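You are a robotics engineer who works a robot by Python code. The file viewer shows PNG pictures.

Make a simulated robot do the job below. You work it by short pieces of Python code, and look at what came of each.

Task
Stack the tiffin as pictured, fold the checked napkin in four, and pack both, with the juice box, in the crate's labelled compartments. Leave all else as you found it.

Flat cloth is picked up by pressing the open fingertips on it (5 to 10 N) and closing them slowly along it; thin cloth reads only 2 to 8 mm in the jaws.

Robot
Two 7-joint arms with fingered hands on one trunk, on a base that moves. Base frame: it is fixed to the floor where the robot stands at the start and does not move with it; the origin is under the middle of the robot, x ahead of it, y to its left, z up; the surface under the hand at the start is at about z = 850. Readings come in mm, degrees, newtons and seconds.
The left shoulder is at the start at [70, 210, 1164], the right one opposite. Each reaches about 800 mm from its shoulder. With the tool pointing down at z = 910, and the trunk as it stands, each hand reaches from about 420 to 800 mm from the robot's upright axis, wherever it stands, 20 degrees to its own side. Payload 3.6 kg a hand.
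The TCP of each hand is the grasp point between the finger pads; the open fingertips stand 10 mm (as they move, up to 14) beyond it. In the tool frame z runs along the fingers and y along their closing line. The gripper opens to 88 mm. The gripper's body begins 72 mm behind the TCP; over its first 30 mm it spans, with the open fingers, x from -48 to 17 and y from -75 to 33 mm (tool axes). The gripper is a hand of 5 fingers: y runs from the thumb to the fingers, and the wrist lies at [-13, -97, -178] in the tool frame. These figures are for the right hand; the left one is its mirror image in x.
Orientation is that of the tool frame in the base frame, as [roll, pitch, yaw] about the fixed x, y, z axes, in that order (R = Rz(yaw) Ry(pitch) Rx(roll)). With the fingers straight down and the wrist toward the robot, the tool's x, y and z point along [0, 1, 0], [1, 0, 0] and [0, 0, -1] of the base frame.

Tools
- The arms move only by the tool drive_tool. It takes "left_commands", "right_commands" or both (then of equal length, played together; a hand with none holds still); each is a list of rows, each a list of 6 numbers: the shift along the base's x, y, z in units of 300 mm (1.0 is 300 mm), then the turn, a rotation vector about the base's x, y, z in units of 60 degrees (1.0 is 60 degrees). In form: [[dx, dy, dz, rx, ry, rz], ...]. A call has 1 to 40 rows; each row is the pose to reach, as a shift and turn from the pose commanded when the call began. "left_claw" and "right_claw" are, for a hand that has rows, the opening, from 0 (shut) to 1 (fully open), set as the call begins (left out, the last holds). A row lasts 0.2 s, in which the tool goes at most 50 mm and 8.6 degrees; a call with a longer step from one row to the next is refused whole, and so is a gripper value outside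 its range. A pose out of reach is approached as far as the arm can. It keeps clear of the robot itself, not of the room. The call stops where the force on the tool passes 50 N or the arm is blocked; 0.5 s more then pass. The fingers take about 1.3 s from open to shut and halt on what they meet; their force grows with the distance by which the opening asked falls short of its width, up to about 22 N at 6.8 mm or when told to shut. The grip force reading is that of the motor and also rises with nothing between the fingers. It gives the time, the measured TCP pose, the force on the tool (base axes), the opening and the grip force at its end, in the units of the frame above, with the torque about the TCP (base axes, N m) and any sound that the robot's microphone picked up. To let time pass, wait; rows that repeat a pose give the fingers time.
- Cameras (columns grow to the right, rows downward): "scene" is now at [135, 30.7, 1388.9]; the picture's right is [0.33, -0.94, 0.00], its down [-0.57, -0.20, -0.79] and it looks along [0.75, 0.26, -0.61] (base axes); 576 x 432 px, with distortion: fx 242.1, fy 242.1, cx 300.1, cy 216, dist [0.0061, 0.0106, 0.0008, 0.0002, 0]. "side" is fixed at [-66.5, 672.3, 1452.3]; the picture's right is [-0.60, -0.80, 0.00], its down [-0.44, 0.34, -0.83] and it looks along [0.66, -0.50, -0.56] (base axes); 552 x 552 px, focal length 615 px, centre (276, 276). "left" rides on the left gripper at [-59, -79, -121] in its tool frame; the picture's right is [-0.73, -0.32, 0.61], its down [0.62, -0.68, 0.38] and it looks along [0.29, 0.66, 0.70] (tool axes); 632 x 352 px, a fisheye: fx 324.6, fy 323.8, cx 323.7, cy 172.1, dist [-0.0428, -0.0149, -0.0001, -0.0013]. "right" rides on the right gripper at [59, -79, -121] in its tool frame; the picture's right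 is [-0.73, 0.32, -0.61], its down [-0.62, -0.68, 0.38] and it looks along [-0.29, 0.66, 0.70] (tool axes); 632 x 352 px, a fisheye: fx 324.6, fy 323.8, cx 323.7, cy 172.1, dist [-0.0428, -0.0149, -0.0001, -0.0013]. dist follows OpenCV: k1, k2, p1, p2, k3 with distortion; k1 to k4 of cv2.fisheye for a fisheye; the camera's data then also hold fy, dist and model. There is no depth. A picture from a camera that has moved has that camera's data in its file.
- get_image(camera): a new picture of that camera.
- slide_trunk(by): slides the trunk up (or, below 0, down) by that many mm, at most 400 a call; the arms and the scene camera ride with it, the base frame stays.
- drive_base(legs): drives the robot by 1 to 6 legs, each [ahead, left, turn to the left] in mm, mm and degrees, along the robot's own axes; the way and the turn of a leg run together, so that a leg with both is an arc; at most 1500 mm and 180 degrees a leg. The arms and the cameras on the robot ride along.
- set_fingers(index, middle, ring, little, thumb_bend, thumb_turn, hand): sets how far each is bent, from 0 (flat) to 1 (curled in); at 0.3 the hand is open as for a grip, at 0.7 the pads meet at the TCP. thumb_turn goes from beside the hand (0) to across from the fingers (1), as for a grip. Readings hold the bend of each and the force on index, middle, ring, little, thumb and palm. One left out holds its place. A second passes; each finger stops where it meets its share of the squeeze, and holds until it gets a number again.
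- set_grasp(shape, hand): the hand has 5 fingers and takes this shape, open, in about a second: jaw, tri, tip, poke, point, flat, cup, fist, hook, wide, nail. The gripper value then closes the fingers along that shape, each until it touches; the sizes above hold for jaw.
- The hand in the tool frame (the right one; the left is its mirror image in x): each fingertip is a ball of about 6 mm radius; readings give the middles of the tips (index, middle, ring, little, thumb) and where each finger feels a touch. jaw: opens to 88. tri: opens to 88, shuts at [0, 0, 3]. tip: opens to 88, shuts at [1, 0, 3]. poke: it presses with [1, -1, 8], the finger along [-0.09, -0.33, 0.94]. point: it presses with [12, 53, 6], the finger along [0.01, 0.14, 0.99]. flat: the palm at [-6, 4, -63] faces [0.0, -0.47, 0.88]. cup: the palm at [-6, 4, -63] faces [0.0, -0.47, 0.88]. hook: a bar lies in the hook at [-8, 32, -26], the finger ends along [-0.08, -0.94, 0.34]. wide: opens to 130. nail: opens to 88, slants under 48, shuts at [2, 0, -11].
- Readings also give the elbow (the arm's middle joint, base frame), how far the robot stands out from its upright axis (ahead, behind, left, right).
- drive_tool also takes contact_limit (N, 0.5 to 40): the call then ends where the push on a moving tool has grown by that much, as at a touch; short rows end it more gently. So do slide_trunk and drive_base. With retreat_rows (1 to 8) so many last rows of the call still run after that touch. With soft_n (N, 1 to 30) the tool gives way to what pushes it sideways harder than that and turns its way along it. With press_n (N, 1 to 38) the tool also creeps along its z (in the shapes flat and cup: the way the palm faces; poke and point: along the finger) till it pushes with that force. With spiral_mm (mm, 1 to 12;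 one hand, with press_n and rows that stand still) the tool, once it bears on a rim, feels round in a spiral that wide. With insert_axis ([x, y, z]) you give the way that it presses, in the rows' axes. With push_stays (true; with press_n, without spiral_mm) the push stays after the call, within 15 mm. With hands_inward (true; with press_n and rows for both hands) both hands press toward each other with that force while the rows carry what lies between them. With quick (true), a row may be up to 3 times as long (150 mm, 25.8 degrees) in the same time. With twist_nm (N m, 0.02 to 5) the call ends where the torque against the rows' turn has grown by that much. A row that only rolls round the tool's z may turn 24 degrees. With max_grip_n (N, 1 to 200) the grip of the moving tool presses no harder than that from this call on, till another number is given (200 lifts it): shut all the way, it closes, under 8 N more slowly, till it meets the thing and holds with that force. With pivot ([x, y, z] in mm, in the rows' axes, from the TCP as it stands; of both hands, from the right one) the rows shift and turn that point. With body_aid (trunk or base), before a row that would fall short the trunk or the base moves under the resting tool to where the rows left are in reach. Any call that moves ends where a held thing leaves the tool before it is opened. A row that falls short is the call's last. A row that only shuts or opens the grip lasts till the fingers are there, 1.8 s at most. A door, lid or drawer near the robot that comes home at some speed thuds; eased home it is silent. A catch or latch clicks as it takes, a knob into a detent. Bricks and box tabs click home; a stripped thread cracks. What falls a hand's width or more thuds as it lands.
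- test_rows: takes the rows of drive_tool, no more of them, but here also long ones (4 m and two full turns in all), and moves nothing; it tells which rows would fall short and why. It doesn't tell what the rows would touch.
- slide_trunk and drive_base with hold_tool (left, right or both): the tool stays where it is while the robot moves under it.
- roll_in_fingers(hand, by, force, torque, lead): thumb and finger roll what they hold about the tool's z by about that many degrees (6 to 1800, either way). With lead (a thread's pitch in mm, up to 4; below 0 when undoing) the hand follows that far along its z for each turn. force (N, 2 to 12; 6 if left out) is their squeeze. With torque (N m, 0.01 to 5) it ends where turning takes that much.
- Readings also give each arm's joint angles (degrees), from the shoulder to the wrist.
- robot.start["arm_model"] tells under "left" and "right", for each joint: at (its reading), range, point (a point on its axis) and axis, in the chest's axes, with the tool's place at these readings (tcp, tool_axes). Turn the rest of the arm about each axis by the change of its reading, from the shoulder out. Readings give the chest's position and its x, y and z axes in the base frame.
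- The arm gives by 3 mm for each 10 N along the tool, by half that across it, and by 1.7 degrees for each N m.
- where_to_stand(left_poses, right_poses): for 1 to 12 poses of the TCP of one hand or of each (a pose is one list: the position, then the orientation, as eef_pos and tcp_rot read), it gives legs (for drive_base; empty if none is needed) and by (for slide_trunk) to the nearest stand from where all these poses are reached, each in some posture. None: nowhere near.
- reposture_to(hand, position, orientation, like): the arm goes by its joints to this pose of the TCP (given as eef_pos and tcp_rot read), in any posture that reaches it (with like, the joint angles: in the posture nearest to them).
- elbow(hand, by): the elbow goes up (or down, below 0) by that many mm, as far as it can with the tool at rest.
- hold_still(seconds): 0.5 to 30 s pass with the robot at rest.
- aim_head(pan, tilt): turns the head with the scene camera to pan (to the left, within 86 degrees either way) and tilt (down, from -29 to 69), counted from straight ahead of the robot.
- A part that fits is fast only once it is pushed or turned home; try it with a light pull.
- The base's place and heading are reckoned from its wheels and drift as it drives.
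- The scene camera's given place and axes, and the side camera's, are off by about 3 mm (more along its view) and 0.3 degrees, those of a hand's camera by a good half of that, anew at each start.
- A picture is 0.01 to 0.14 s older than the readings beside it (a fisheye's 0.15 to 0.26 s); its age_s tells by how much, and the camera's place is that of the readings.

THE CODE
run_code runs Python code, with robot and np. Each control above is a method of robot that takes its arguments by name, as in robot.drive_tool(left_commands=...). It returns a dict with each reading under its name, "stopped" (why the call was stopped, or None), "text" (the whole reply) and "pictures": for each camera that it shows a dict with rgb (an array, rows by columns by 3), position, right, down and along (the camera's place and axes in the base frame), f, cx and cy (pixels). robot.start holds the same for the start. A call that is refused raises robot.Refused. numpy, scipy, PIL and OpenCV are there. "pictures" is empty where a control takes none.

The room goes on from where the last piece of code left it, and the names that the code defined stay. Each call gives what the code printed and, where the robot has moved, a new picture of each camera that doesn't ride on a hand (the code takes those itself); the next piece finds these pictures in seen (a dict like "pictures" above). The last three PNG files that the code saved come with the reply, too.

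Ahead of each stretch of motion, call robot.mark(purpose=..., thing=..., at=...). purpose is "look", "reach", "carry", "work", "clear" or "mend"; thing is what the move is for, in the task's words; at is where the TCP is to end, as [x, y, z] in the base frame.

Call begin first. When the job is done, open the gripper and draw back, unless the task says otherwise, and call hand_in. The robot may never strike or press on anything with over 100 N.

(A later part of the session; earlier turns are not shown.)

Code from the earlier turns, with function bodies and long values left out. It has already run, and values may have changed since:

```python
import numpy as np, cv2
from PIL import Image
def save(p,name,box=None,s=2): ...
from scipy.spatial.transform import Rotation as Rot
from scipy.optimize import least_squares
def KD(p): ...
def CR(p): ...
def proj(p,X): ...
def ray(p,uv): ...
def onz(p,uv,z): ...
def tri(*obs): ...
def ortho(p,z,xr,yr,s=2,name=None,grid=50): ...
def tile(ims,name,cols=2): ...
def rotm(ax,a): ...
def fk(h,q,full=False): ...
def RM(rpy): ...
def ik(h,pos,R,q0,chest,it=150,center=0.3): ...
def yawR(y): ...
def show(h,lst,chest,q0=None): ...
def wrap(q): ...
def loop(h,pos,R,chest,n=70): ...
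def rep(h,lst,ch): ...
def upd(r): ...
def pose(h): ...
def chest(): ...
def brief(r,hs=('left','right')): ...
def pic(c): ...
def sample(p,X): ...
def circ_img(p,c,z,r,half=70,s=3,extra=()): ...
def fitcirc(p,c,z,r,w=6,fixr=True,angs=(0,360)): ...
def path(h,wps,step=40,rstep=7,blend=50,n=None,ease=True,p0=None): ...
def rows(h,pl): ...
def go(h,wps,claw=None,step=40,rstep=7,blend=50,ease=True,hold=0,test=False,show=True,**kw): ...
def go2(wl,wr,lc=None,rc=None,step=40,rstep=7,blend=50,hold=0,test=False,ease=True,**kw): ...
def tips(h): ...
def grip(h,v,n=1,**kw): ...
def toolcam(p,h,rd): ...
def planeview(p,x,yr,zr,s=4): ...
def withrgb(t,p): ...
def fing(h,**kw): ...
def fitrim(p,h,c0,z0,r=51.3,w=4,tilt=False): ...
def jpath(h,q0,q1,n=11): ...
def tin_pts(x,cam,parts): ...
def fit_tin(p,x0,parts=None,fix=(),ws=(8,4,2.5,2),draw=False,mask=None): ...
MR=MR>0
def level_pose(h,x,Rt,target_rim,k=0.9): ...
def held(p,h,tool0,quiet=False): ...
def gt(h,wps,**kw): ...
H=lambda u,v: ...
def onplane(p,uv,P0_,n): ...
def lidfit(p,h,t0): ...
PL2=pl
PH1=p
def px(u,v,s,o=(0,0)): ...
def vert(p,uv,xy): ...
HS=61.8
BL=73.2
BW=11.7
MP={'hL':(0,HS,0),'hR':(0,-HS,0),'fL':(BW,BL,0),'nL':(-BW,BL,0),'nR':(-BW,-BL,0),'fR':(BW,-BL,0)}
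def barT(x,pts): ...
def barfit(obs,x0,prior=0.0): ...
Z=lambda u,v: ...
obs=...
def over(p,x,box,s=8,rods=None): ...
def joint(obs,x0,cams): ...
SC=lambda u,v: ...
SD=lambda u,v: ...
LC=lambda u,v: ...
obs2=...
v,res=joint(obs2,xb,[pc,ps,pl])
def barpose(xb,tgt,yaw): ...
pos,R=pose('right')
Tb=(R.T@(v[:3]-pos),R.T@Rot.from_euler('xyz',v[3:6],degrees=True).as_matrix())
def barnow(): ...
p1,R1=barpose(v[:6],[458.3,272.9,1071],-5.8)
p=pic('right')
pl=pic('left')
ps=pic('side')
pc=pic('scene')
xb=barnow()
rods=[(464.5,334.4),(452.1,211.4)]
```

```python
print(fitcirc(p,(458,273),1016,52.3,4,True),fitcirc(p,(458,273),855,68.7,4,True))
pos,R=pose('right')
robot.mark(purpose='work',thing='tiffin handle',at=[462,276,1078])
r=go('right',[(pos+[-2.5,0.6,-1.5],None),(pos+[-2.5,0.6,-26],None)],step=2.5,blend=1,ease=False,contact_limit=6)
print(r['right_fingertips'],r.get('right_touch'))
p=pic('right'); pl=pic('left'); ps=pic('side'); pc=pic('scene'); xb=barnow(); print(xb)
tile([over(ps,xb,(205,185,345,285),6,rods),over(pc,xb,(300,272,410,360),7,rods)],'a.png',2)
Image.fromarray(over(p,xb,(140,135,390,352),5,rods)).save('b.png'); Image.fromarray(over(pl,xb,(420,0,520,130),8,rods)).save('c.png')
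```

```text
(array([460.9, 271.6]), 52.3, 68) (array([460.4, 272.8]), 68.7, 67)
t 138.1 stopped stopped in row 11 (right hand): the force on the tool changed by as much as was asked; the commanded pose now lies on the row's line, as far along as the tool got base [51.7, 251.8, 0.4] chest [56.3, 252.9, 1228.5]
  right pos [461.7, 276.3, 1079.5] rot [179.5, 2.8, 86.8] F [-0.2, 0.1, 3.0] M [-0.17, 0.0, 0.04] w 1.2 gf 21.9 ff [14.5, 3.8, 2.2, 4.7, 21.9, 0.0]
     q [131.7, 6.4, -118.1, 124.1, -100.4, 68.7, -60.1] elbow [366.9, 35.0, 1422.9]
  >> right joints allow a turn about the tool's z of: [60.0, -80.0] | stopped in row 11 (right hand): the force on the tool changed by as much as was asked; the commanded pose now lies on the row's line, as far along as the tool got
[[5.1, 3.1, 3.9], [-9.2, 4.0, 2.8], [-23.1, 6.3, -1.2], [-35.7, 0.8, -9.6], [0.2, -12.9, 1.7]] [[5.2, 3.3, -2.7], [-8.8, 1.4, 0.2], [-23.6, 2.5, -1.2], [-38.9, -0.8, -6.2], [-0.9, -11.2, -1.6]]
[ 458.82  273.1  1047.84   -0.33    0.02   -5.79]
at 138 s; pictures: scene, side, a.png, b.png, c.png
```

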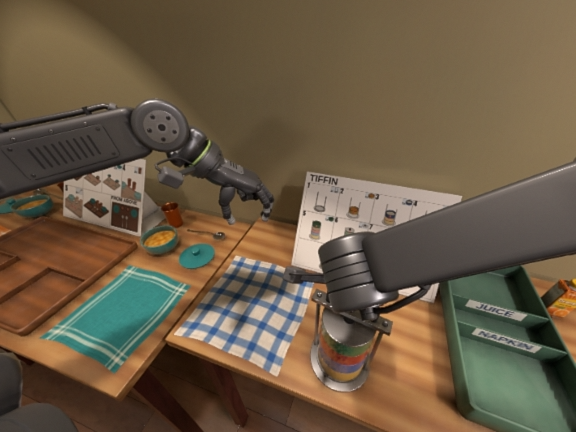

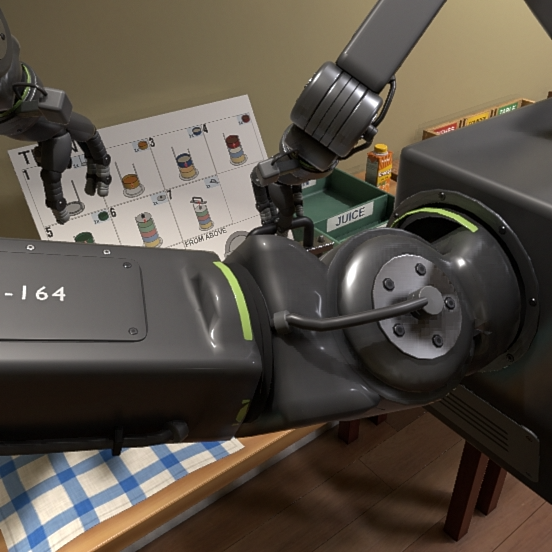

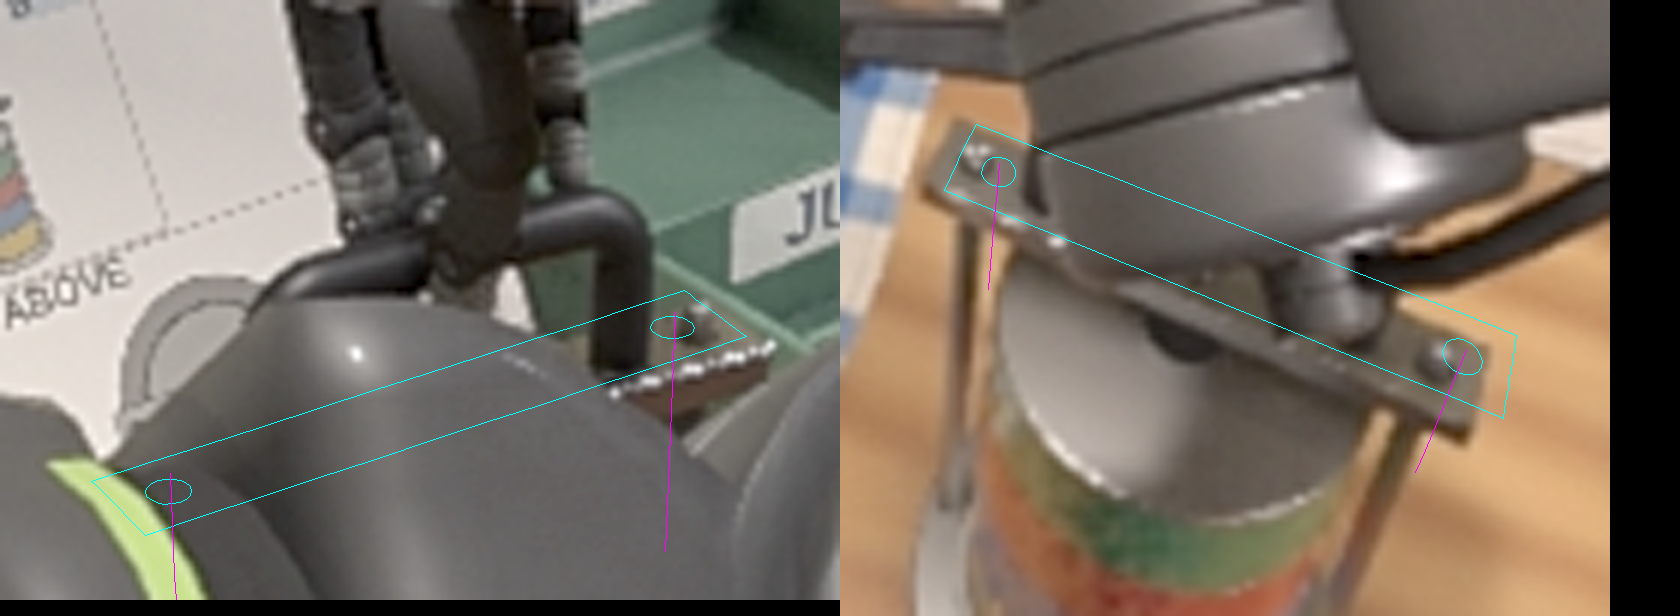

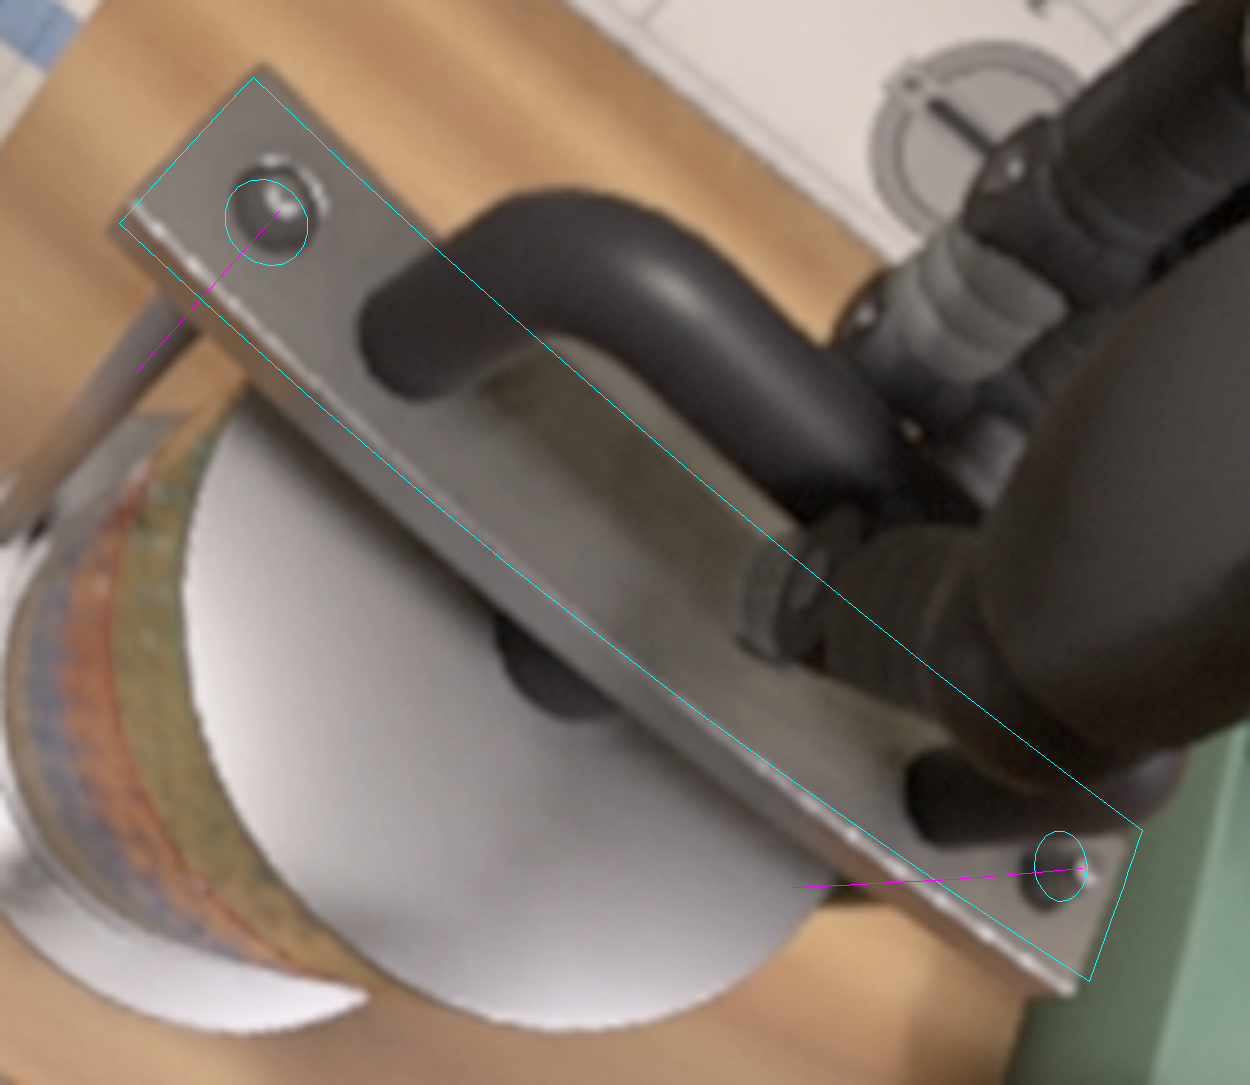

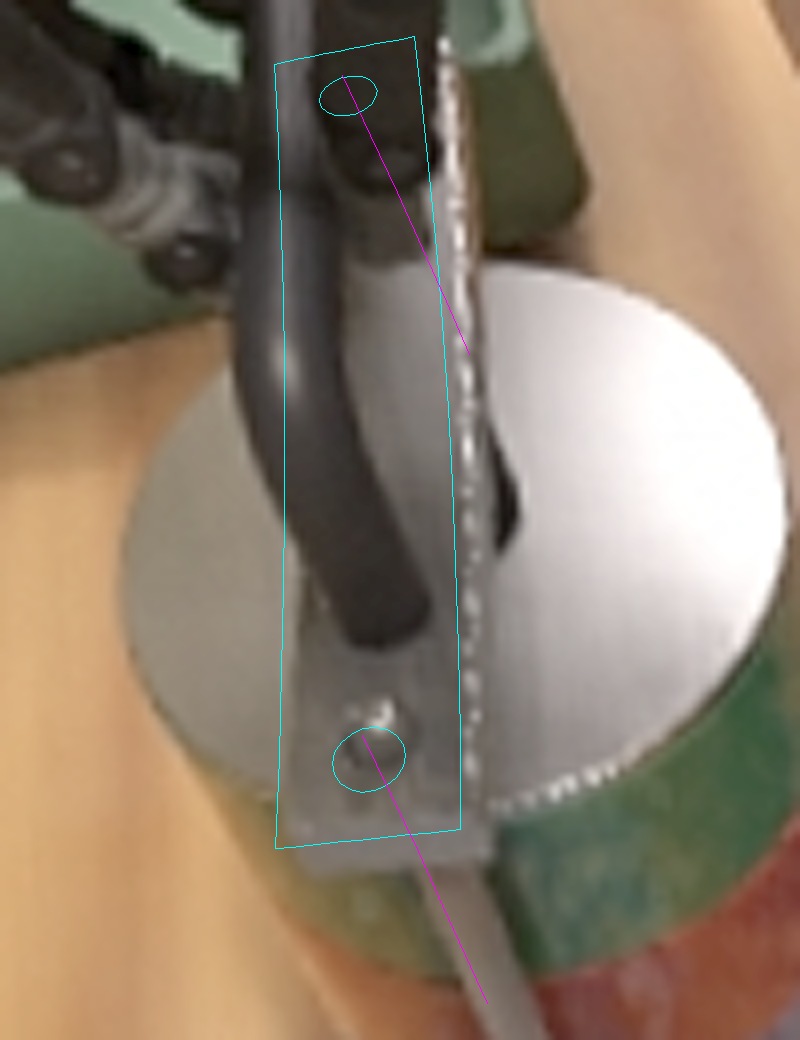

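```python
robot.mark(purpose='work',thing='tiffin handle',at=[462,276,1072])
r=brief(robot.drive_tool(right_commands=[[0]*6]*8,press_n=16),('right',))
print(r['right_fingertips'],r.get('right_touch'))
p=pic('right'); pl=pic('left'); ps=pic('side'); pc=pic('scene'); xb=barnow(); print(xb)
Image.fromarray(over(p,xb,(140,125,390,352),5,rods)).save('b.png'); tile([over(pl,xb,(420,0,520,130),6,rods),over(ps,xb,(265,195,345,275),9,rods)],'c.png')
```

```text
t 140.3 stopped None base [51.7, 251.7, 0.4] chest [55.9, 253.1, 1228.5]
  right pos [460.5, 277.1, 1072.8] rot [179.5, 2.8, 86.9] F [2.3, -0.2, 10.3] M [-0.24, 0.12, 0.21] w 1.3 gf 22.2 ff [13.7, 0.7, 0.8, 9.6, 19.4, 0.0]
     q [130.8, 5.8, -118.7, 124.1, -101.6, 68.6, -59.3] elbow [369.6, 40.0, 1419.9]
  >> right joints allow a turn about the tool's z of: [60.0, -60.0] | heard: snap
[[3.8, 1.8, 2.7], [-8.1, 2.3, 1.7], [-21.9, 4.7, -1.1], [-36.8, 1.6, -9.7], [-0.4, -11.0, 2.3]] [[4.9, 2.7, -7.1], [-8.2, 0.1, -2.0], [-21.9, 0.1, -3.5], [-34.9, 0.2, -9.0], [-0.7, -11.6, -5.7]]
[ 457.63  273.9  1041.14   -0.33    0.02   -5.69]
at 140 s; pictures: scene, side, b.png, c.png
```

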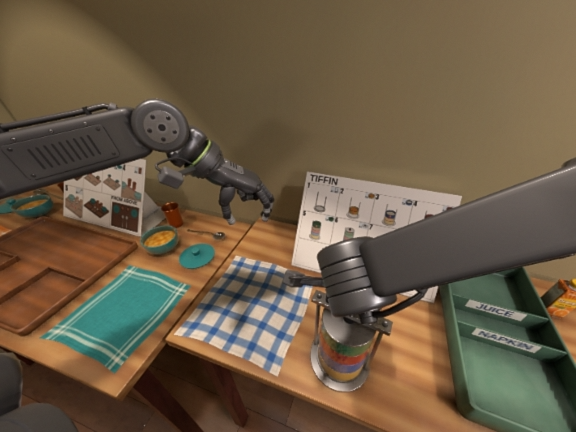

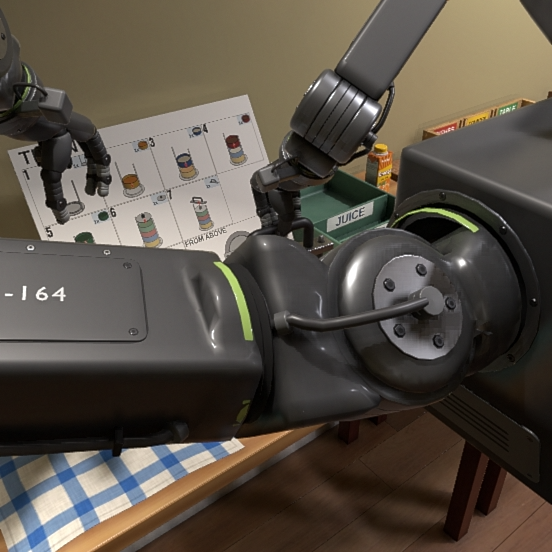

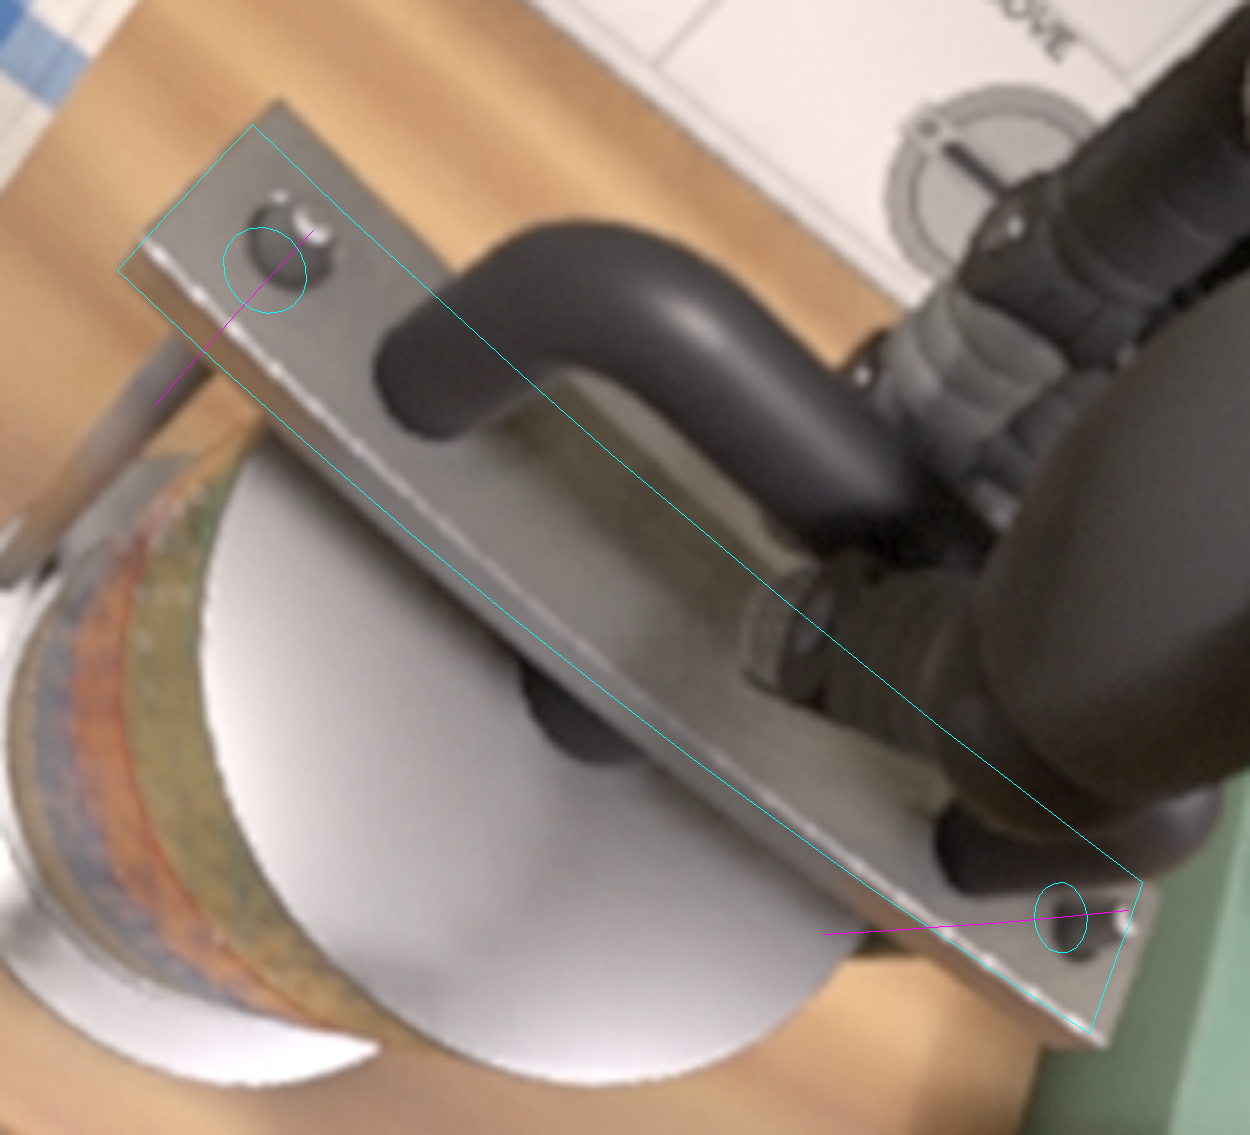

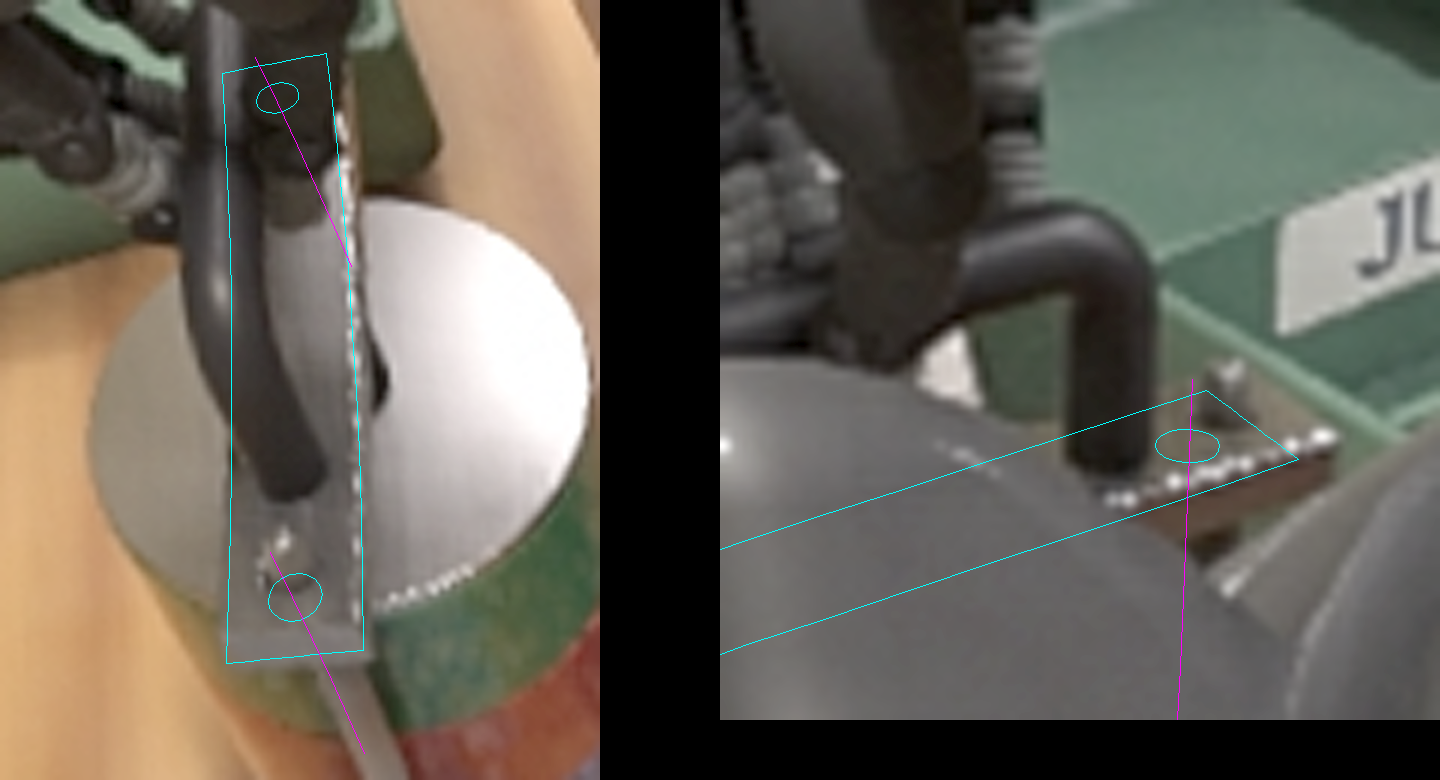

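```python
pos,R=pose('right')
r=go('right',[(pos+[0,0,13],None)],step=2.6,ease=False,hold=2)
print(r.get('right_mean force'),r['right_fingertips'],r.get('right_touch'))
p=pic('right'); pl=pic('left'); ps=pic('side'); xb=barnow(); print(xb)
Image.fromarray(over(p,xb,(140,125,390,352),4,rods)).save('b.png'); tile([over(pl,xb,(420,0,560,190),4,rods),over(ps,xb,(265,195,345,275),9,rods)],'c.png')
print('base corner', onz(PL2,[px(1147,400,2),px(1150,500,2),px(1230,572,2),px(1230,295,2)],250))
```

```text
t 141.7 stopped None base [51.7, 251.7, 0.4] chest [59.3, 252.1, 1227.9]
  right pos [460.8, 277.8, 1078.3] rot [179.4, 2.4, 86.7] F [0.1, -0.5, -12.0] M [-0.01, -0.01, 0.08] w 1.5 gf 22.2 ff [15.6, 1.5, 0.6, 2.7, 19.9, 0.1]
     q [131.5, 6.4, -118.0, 124.4, -100.9, 68.8, -59.4] elbow [366.7, 34.6, 1421.0]
  >> right joints allow a turn about the tool's z of: [60.0, -80.0]
[0.17, -0.31, -12.26] [[5.3, 2.8, 2.8], [-8.0, 2.9, 1.7], [-21.9, 4.7, -1.1], [-35.0, -0.7, -11.2], [0.4, -11.1, 1.2]] [[6.2, 5.0, -5.4], [-7.6, -0.2, -0.9], [-21.8, 0.3, -2.9], [-33.6, -1.8, -9.1], [-0.3, -9.2, -5.4]]
[ 457.98  274.82 1046.61    0.07   -0.06   -5.89]
base corner [[279.65 194.06 250.  ]
 [281.78 354.89 250.  ]
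 [119.13 487.09 250.  ]
 [ 74.43  33.4  250.  ]]
at 142 s; pictures: scene, side, b.png, c.png
```

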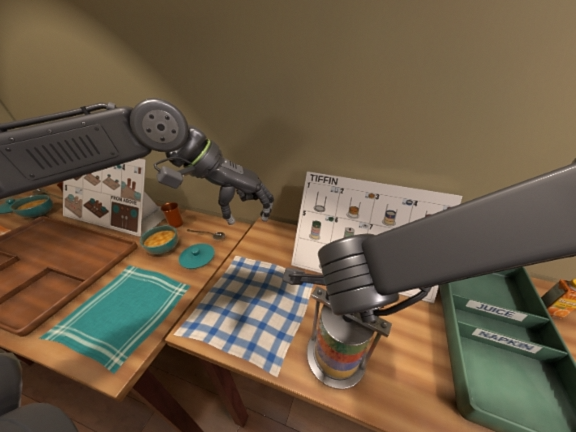

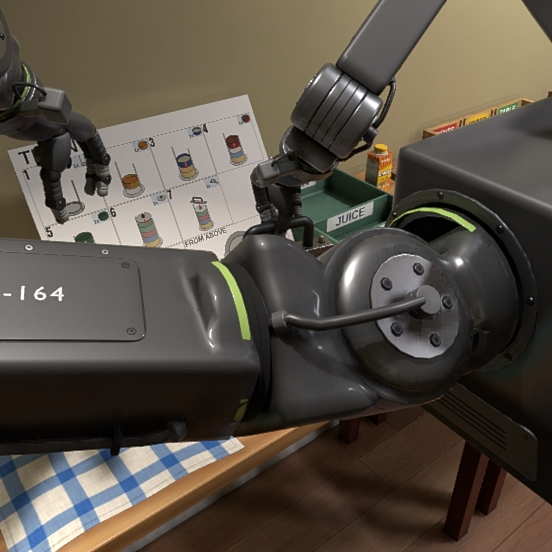

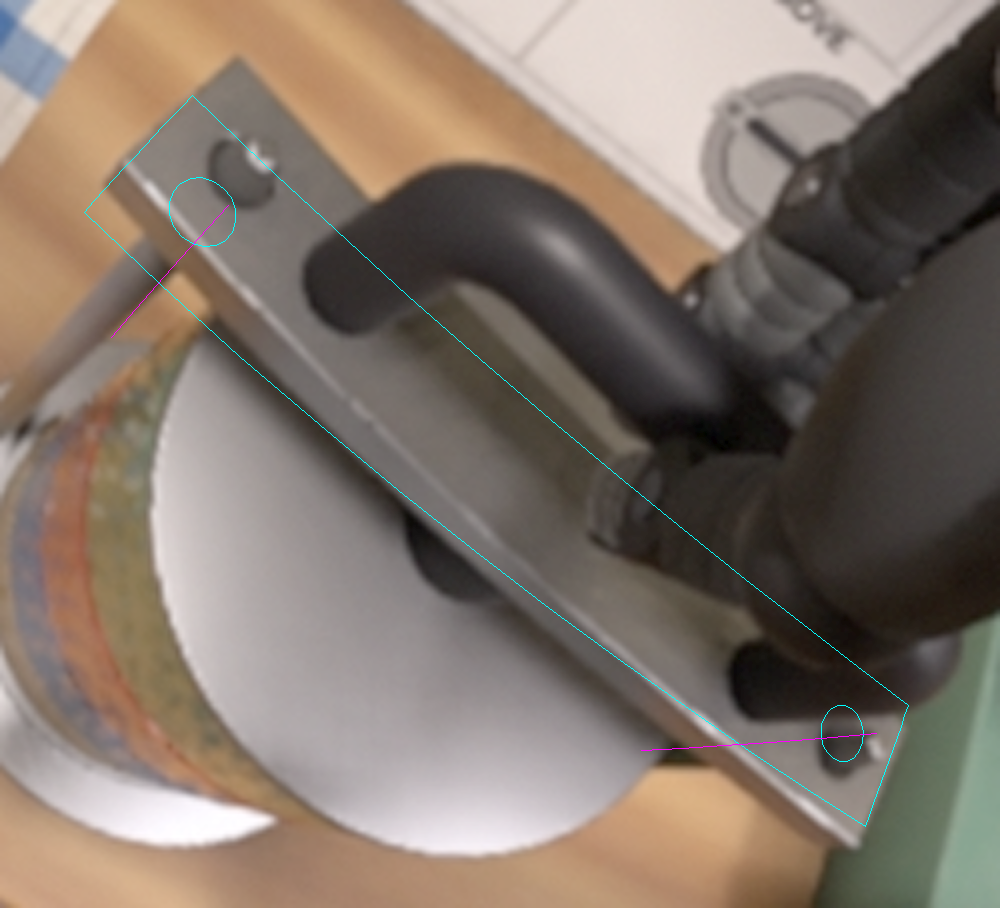

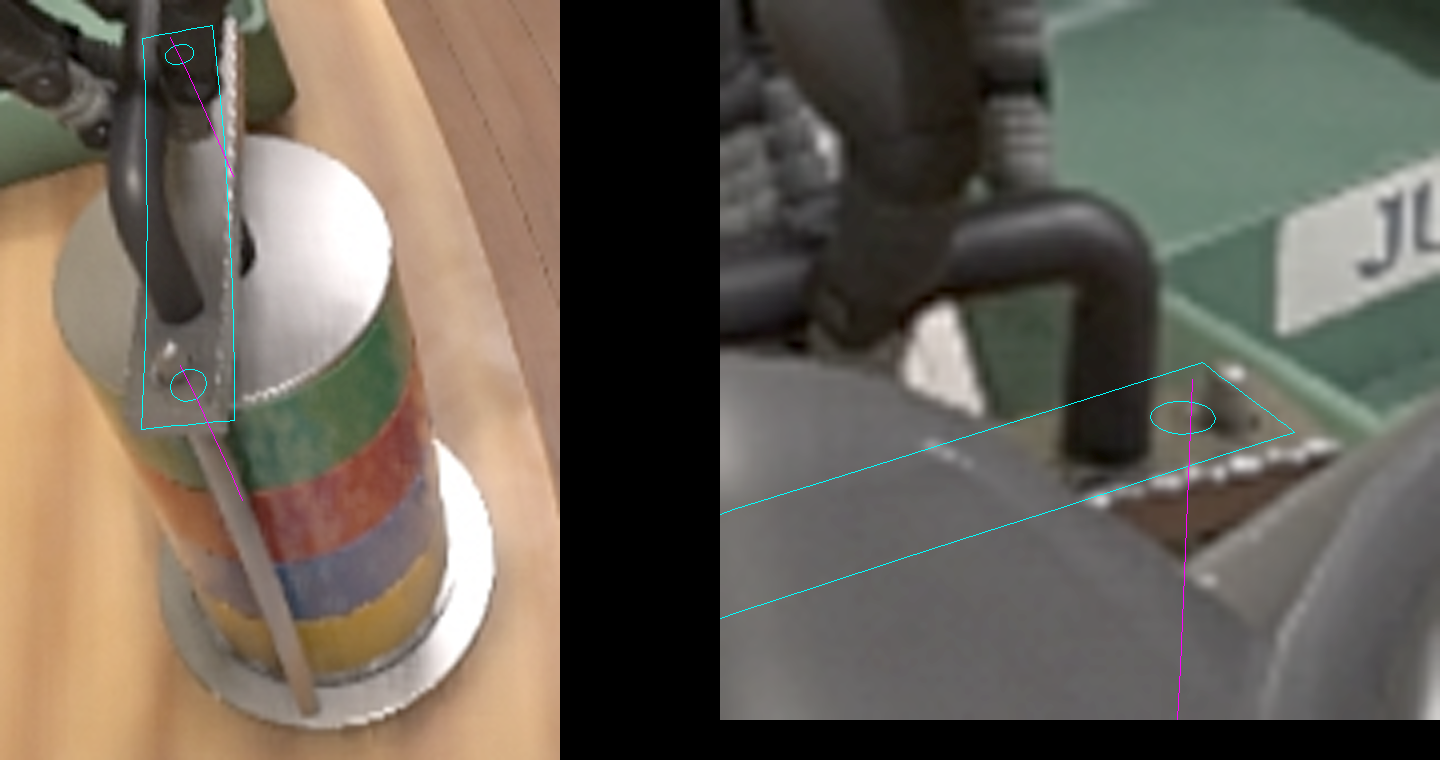

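```python
def tif_pts(c=(458,274)):
    a=np.radians(np.arange(0,360,20)); P_=[[c[0]+53*np.cos(t),c[1]+53*np.sin(t),z] for t in a for z in (880,950,1016)]
    P_+=[[c[0]+0.1*y+dx,c[1]+y,1050] for y in np.linspace(-74,74,9) for dx in (-12,12)]+[[c[0]+0.1*y,c[1]+y,1091] for y in np.linspace(-42,42,5)]+[[c[0]+0.1*y,c[1]+y,z] for y in (-66,66) for z in (880,950,1000)]
    return np.array(P_)
def segd(P_,a,b):
    t=np.clip((P_-a)@(b-a)/((b-a)@(b-a)),0,1); return np.linalg.norm(P_-a-t[:,None]*(b-a),axis=1).min()
def clear(h,pos,R,el,obs):
    sx=1 if h=='right' else -1; W_=np.array(pos)+R@[-13*sx,-97,-178]; F=np.array(pos)+R@[-13*sx,-50,-115]; C=np.array(pos)+R@[59*sx,-79,-121]
    return min(segd(obs,el,W_)-52,segd(obs,W_,F)-45,segd(obs,C,F)-22,segd(obs,F,np.array(pos)+R@[-14*sx,20,-45])-36)
def scan(h,lst,ch,obs):
    for nm,p,y in lst:
        R=yawR(y) if np.isscalar(y) else y
        o=[a for a in loop(h,p,R,np.array(ch,float),n=50) if a[0]>3]
        print('  ',h,nm,[(int(a[0]),a[2].round(0).astype(int).tolist(),int(clear(h,p,R,a[2],obs))) for a in sorted(o,key=lambda a:a[2][2])[::max(1,len(o)//5)]])
ob=tif_pts()
for ch in [(30,500,1230),(30,500,1330),(20,510,1400)]:
    print(ch); scan('right',[('pinch',[515,435,860],0),('up',[515,435,1030],0),('lay',[600,435,865],0)],ch,ob); scan('left',[('pinch',[515,630,860],0),('up',[515,630,1030],0),('fold2',[530,533,860],-90)],ch,ob)
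```

```text
(30, 500, 1230)
   right pinch [(3, [330, 147, 1084], 0), (5, [343, 148, 1108], 1), (8, [356, 152, 1132], 0), (11, [368, 159, 1156], 0), (14, [378, 170, 1181], 0), (17, [387, 185, 1206], 1), (14, [394, 203, 1230], 4), (7, [398, 225, 1253], 8)]
   right up [(3, [366, 141, 1269], 57), (8, [364, 149, 1297], 57), (14, [361, 160, 1326], 57), (19, [357, 176, 1353], 57), (14, [350, 195, 1379], 57), (8, [342, 218, 1403], 57), (3, [333, 245, 1424], 57)]
   right lay [(3, [281, 240, 987], -17), (5, [307, 206, 1020], -32), (9, [333, 185, 1060], -48), (14, [356, 177, 1104], -39), (20, [375, 182, 1149], -37), (27, [391, 199, 1196], -30), (12, [400, 231, 1239], -9)]
   left pinch [(4, [251, 883, 1029], 211), (7, [279, 898, 1070], 211), (11, [305, 902, 1111], 211), (15, [329, 896, 1153], 211), (20, [352, 879, 1197], 211), (9, [372, 848, 1241], 211)]
   left up [(3, [323, 918, 1235], 223), (7, [324, 915, 1260], 223), (11, [325, 909, 1284], 223), (15, [325, 901, 1310], 223), (19, [324, 889, 1336], 223), (12, [323, 873, 1362], 223), (5, [321, 853, 1387], 223)]
   left fold2 [(3, [298, 788, 1010], 155), (33, [356, 838, 1123], 155), (40, [370, 833, 1160], 155), (27, [382, 820, 1192], 155), (17, [390, 803, 1217], 155), (8, [396, 786, 1237], 155)]
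(30, 500, 1330)
   right pinch [(17, [148, 311, 1027], 30), (6, [129, 380, 1038], 30), (12, [230, 200, 1066], 23), (14, [286, 173, 1116], 13), (17, [337, 175, 1173], 7), (19, [379, 208, 1233], 7)]
   right up [(3, [364, 143, 1275], 57), (7, [371, 149, 1302], 57), (11, [377, 159, 1330], 57), (15, [382, 173, 1357], 57), (16, [385, 190, 1383], 57), (10, [386, 212, 1408], 57), (4, [384, 236, 1431], 57)]
   right lay [(21, [233, 310, 1054], -2), (5, [214, 380, 1060], 14), (20, [282, 236, 1089], -26), (24, [324, 210, 1136], -28), (29, [361, 213, 1190], -22), (17, [390, 243, 1244], -4)]
   left pinch [(19, [130, 695, 1025], 211), (17, [161, 782, 1038], 211), (17, [208, 843, 1077], 211), (20, [275, 876, 1143], 211), (25, [338, 862, 1214], 211)]
   left up [(5, [314, 913, 1250], 223), (8, [322, 911, 1273], 223), (11, [330, 907, 1296], 223), (14, [338, 901, 1320], 223), (17, [345, 891, 1344], 223), (17, [352, 878, 1368], 223), (10, [358, 861, 1393], 223), (3, [362, 841, 1416], 223)]
   left fold2 [(5, [270, 728, 1076], 155), (17, [296, 773, 1104], 155), (31, [328, 797, 1146], 155), (42, [356, 798, 1188], 155), (26, [377, 783, 1224], 155), (11, [390, 762, 1249], 155)]
(20, 510, 1400)
   right pinch [(21, [152, 317, 1099], 30), (28, [167, 286, 1103], 30), (27, [196, 248, 1116], 28), (26, [265, 208, 1165], 20), (29, [329, 217, 1226], 14)]
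   right up [(3, [307, 153, 1239], 57), (6, [321, 152, 1262], 57), (8, [334, 153, 1286], 57), (11, [346, 157, 1309], 57), (13, [357, 165, 1334], 57), (17, [367, 176, 1358], 57), (19, [376, 191, 1382], 57), (12, [383, 210, 1406], 57), (6, [387, 232, 1428], 57)]
   right lay [(17, [239, 335, 1134], 4), (21, [246, 319, 1136], 1), (5, [230, 385, 1141], 16), (32, [284, 271, 1164], -8), (35, [318, 258, 1199], -5), (31, [347, 268, 1237], 1), (5, [367, 300, 1271], 9)]
   left pinch [(22, [140, 710, 1097], 211), (28, [147, 735, 1099], 211), (30, [170, 780, 1110], 211), (29, [233, 836, 1155], 211), (31, [298, 843, 1213], 211), (13, [354, 805, 1273], 211)]
   left up [(3, [251, 883, 1197], 223), (7, [279, 898, 1239], 223), (11, [304, 902, 1281], 223), (16, [328, 895, 1325], 223), (21, [350, 877, 1370], 223), (9, [368, 844, 1414], 223)]
   left fold2 [(14, [285, 682, 1167], 155), (9, [284, 655, 1172], 155), (22, [299, 714, 1177], 155), (27, [309, 724, 1187], 155), (30, [329, 732, 1210], 155), (19, [349, 720, 1238], 155)]
at 142 s; pictures: none, as the robot has not moved
```

```python
robot.mark(purpose='carry',thing='tiffin',at=[606,152,1075])
pos,R=pose('right')
r=gt('right',[(pos+[0,0,22],-2),([606,152,1098],0),([606,152,1088],0)],step=20,blend=15)
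print(r['right_fingertips'],r.get('right_touch'))
p=pic('right'); save(p,'r.png')
r=go('right',[([606,152,1066],None)],step=3,ease=False,contact_limit=11)
print(r['right_fingertips'],r.get('right_touch'))
```

```text
t 145.8 stopped None base [51.7, 251.7, 0.4] chest [59.9, 252.2, 1228.9]
  right pos [608.3, 150.4, 1089.2] rot [-179.8, 0.1, 89.9] F [0.9, -0.4, -12.1] M [-0.07, -0.01, -0.01] w 1.5 gf 21.7 ff [15.5, 1.3, 0.9, 3.9, 20.9, 0.1]
     q [125.2, 31.1, -126.2, 109.1, -105.7, 56.1, -96.3] elbow [360.8, -93.2, 1372.2]
  >> right joints allow a turn about the tool's z of: [80.0, -40.0]
[[5.3, 2.8, 2.8], [-8.0, 2.9, 1.7], [-23.1, 4.5, -1.2], [-35.0, -0.7, -11.2], [0.4, -11.1, 1.2]] [[6.1, 3.5, -5.1], [-7.5, -0.6, -1.0], [-22.3, 0.4, -2.8], [-35.9, -3.1, -8.1], [-0.6, -10.2, -5.5]]
t 148.4 stopped stopped in row 8 (right hand): the force on the tool changed by as much as was asked; the commanded pose now lies on the row's line, as far along as the tool got base [51.7, 251.8, 0.4] chest [59.6, 252.4, 1228.8]
  right pos [603.6, 153.5, 1078.2] rot [-179.6, 0.1, 90.1] F [0.1, 1.7, -6.7] M [-0.09, -0.01, -0.03] w 0.7 gf 22.1 ff [15.4, 1.3, 1.0, 5.3, 20.8, 0.0]
     q [123.7, 30.7, -126.5, 109.8, -107.8, 56.0, -94.2] elbow [364.8, -91.3, 1368.4]
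  >> right joints allow a turn about the tool's z of: [80.0, -40.0] | stopped in row 8 (right hand): the force on the tool changed by as much as was asked; the commanded pose now lies on the row's line, as far along as the tool got
[[6.0, 3.0, 2.9], [-8.3, 1.9, 2.0], [-23.1, 4.5, -1.2], [-35.0, -0.7, -11.2], [-0.1, -11.5, 2.3]] [[6.6, 3.8, -6.5], [-7.7, -0.5, -2.5], [-22.6, -0.4, -3.3], [-36.2, -3.2, -8.4], [0.3, -10.1, -5.4]]
at 148 s; pictures: scene, side, r.png
```

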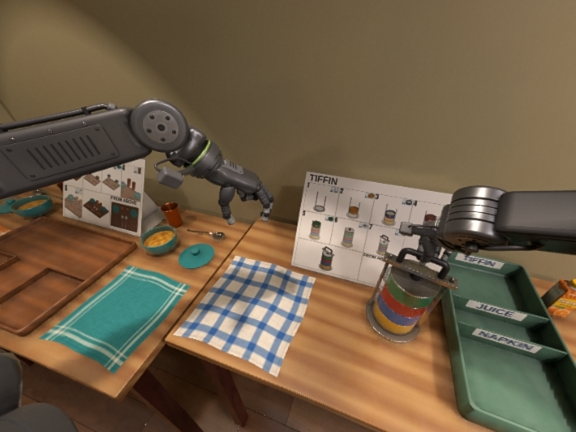

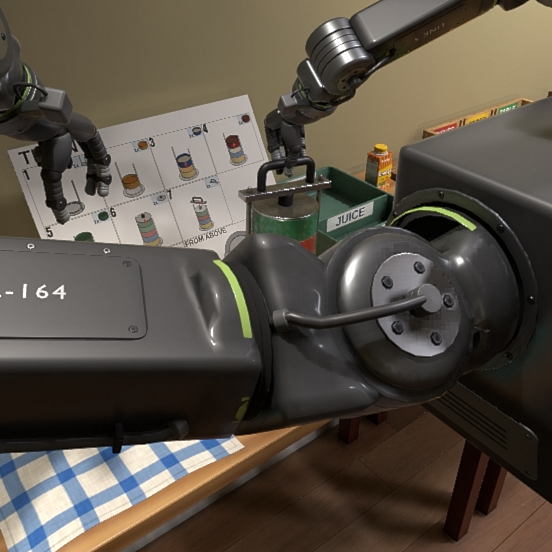

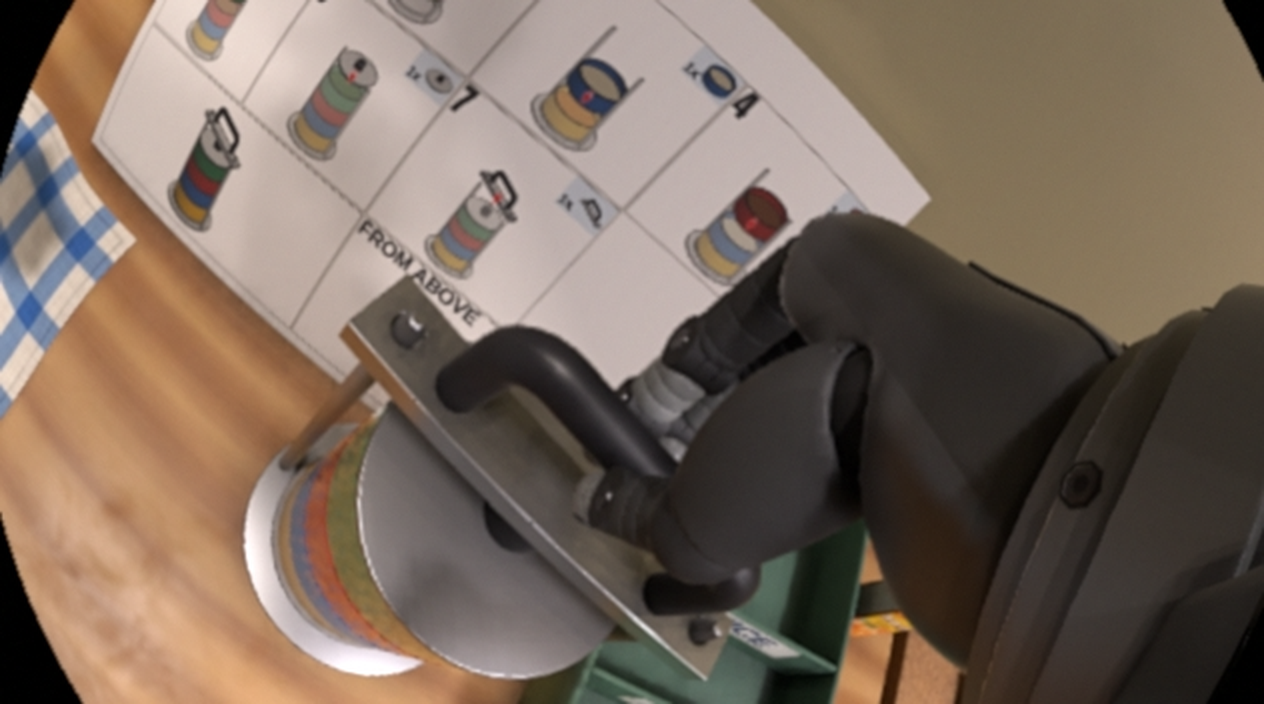

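```python
p=pic('right'); 
x,n,I=fit_tin(p,[600,168,860,5,0],parts=[(68.7,0,-100,100)],mask=MR,draw=True,ws=(14,8,4,2),fix=(2,3,4)); print(x,n)
pos,R=pose('right')
x2,n,I2=fit_tin(p,[600,158,1020,5,0],parts=[(52.3,0,-100,100)],mask=MR,draw=True,ws=(14,8,4,2),fix=(2,3,4)); print(x2,n)
tile([I,I2],'a.png')
```

```text
[602.9 164.9 860.    5.    0. ] 52
[ 602.8  153.1 1020.     5.     0. ] 34
at 148 s; pictures: a.png
```

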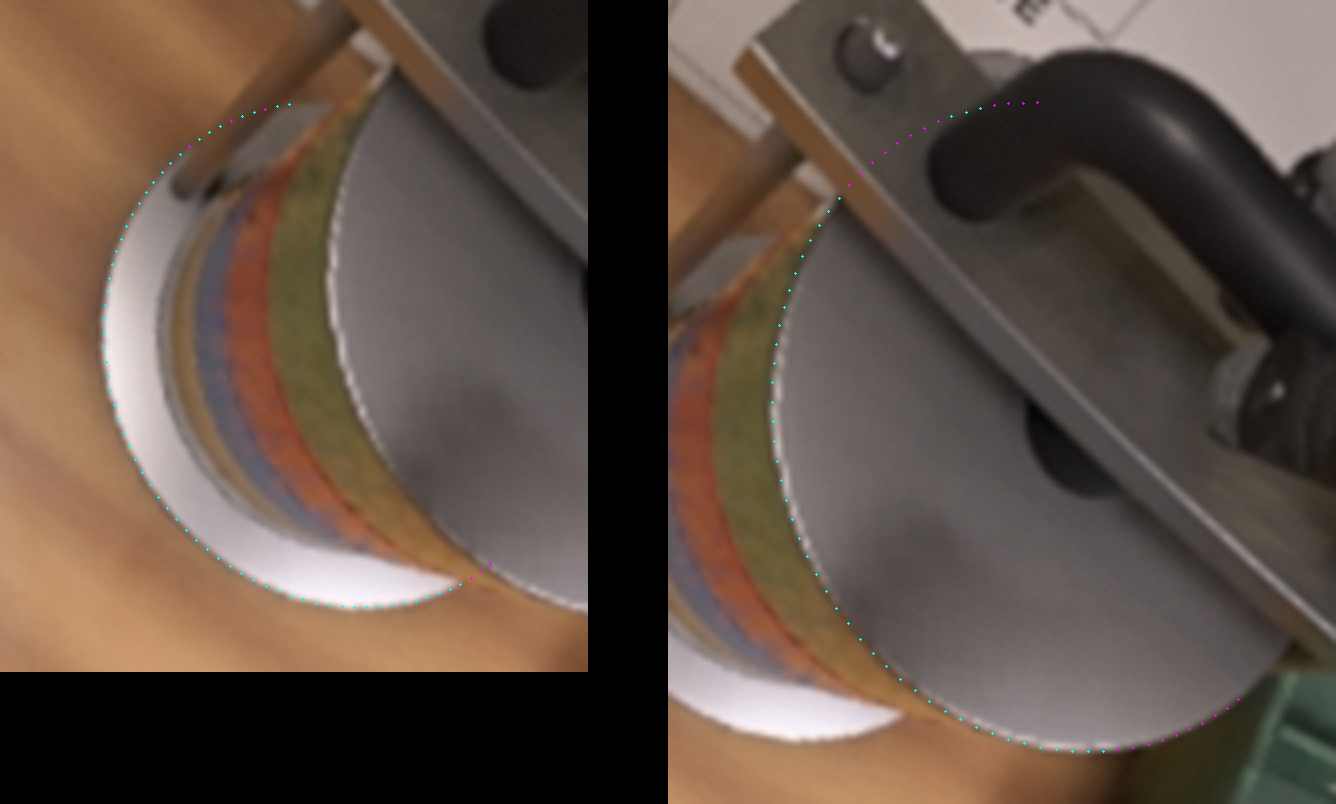

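```python
pos,R=pose('right'); C=rotm([1,0,0],np.radians(-4.0))
r=go('right',[(pos+[0,16,-4.8],C@R)],step=4,rstep=1.2,ease=False,hold=1)
p=pic('right')
x,n=fit_tin(p,[603,165,855,0,0],parts=[(68.7,0,-100,100)],mask=MR,ws=(8,4,2),fix=(2,3,4)); print(x,n)
x2,n=fit_tin(p,[603,165,1015.5,0,0],parts=[(52.3,0,-60,100)],mask=MR,ws=(10,4,2),fix=(2,3,4)); print(x2,n)
if np.linalg.norm(x[:2]-x2[:2])<6:
    robot.mark(purpose='clear',thing='tiffin',at=[590,172,1140])
    r=grip('right',0.55,n=2)
    pos,R=pose('right')
    r=gt('right',[(pos+[0,0,55],0)],step=25)
p=pic('right'); save(p,'r.png'); PTF=p
```

```text
t 149.8 stopped None base [51.8, 251.7, 0.4] chest [59.7, 251.7, 1229.0]
  right pos [605.6, 168.4, 1074.4] rot [-179.8, 4.2, 90.0] F [2.1, -0.6, -1.2] M [-0.16, 0.11, 0.02] w 0.4 gf 21.9 ff [15.8, 0.4, 1.1, 7.9, 20.1, 0.0]
     q [123.1, 25.7, -126.3, 107.9, -107.7, 59.2, -93.2] elbow [377.9, -70.9, 1369.9]
  >> right joints allow a turn about the tool's z of: [70.0, -50.0]
[604.3 161.7 855.    0.    0. ] 55
[ 603.6  161.1 1015.5    0.     0. ] 25
t 152.9 stopped None base [51.7, 251.7, 0.4] chest [56.9, 251.9, 1228.9]
  right pos [605.5, 168.5, 1074.5] rot [-179.7, 4.2, 90.0] F [-1.3, -0.3, 0.6] M [0.01, -0.01, 0.01] w 47.3 gf 0.1 ff [0.0, 0.0, 0.1, 0.0, 0.1, 0.0]
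     q [122.9, 25.6, -126.2, 107.6, -107.3, 59.1, -93.6] elbow [377.9, -70.9, 1369.9]
  >> right joints allow a turn about the tool's z of: [70.0, -50.0]
  tips [[5.4, 29.5, 2.6], [-8.8, 30.1, 3.9], [-23.0, 29.9, 0.0], [-36.1, 32.3, -10.2], [-0.3, -31.4, 2.0]] bend [0.48, 0.48, 0.49, 0.48, 0.5, 1.0]
{}
t 154.3 stopped None base [51.7, 251.7, 0.4] chest [56.8, 251.8, 1228.9]
  right pos [604.4, 167.6, 1126.3] rot [179.9, -0.1, 90.0] F [0.5, -0.4, -0.2] M [0.02, -0.03, -0.02] w 47.3 gf 0.1 ff [0.0, 0.0, 0.1, 0.0, 0.0, 0.1]
     q [127.2, 29.7, -122.1, 107.3, -100.7, 59.6, -99.0] elbow [359.4, -89.0, 1388.4]
  >> right joints allow a turn about the tool's z of: [70.0, -50.0]
at 154 s; pictures: scene, side, r.png
```

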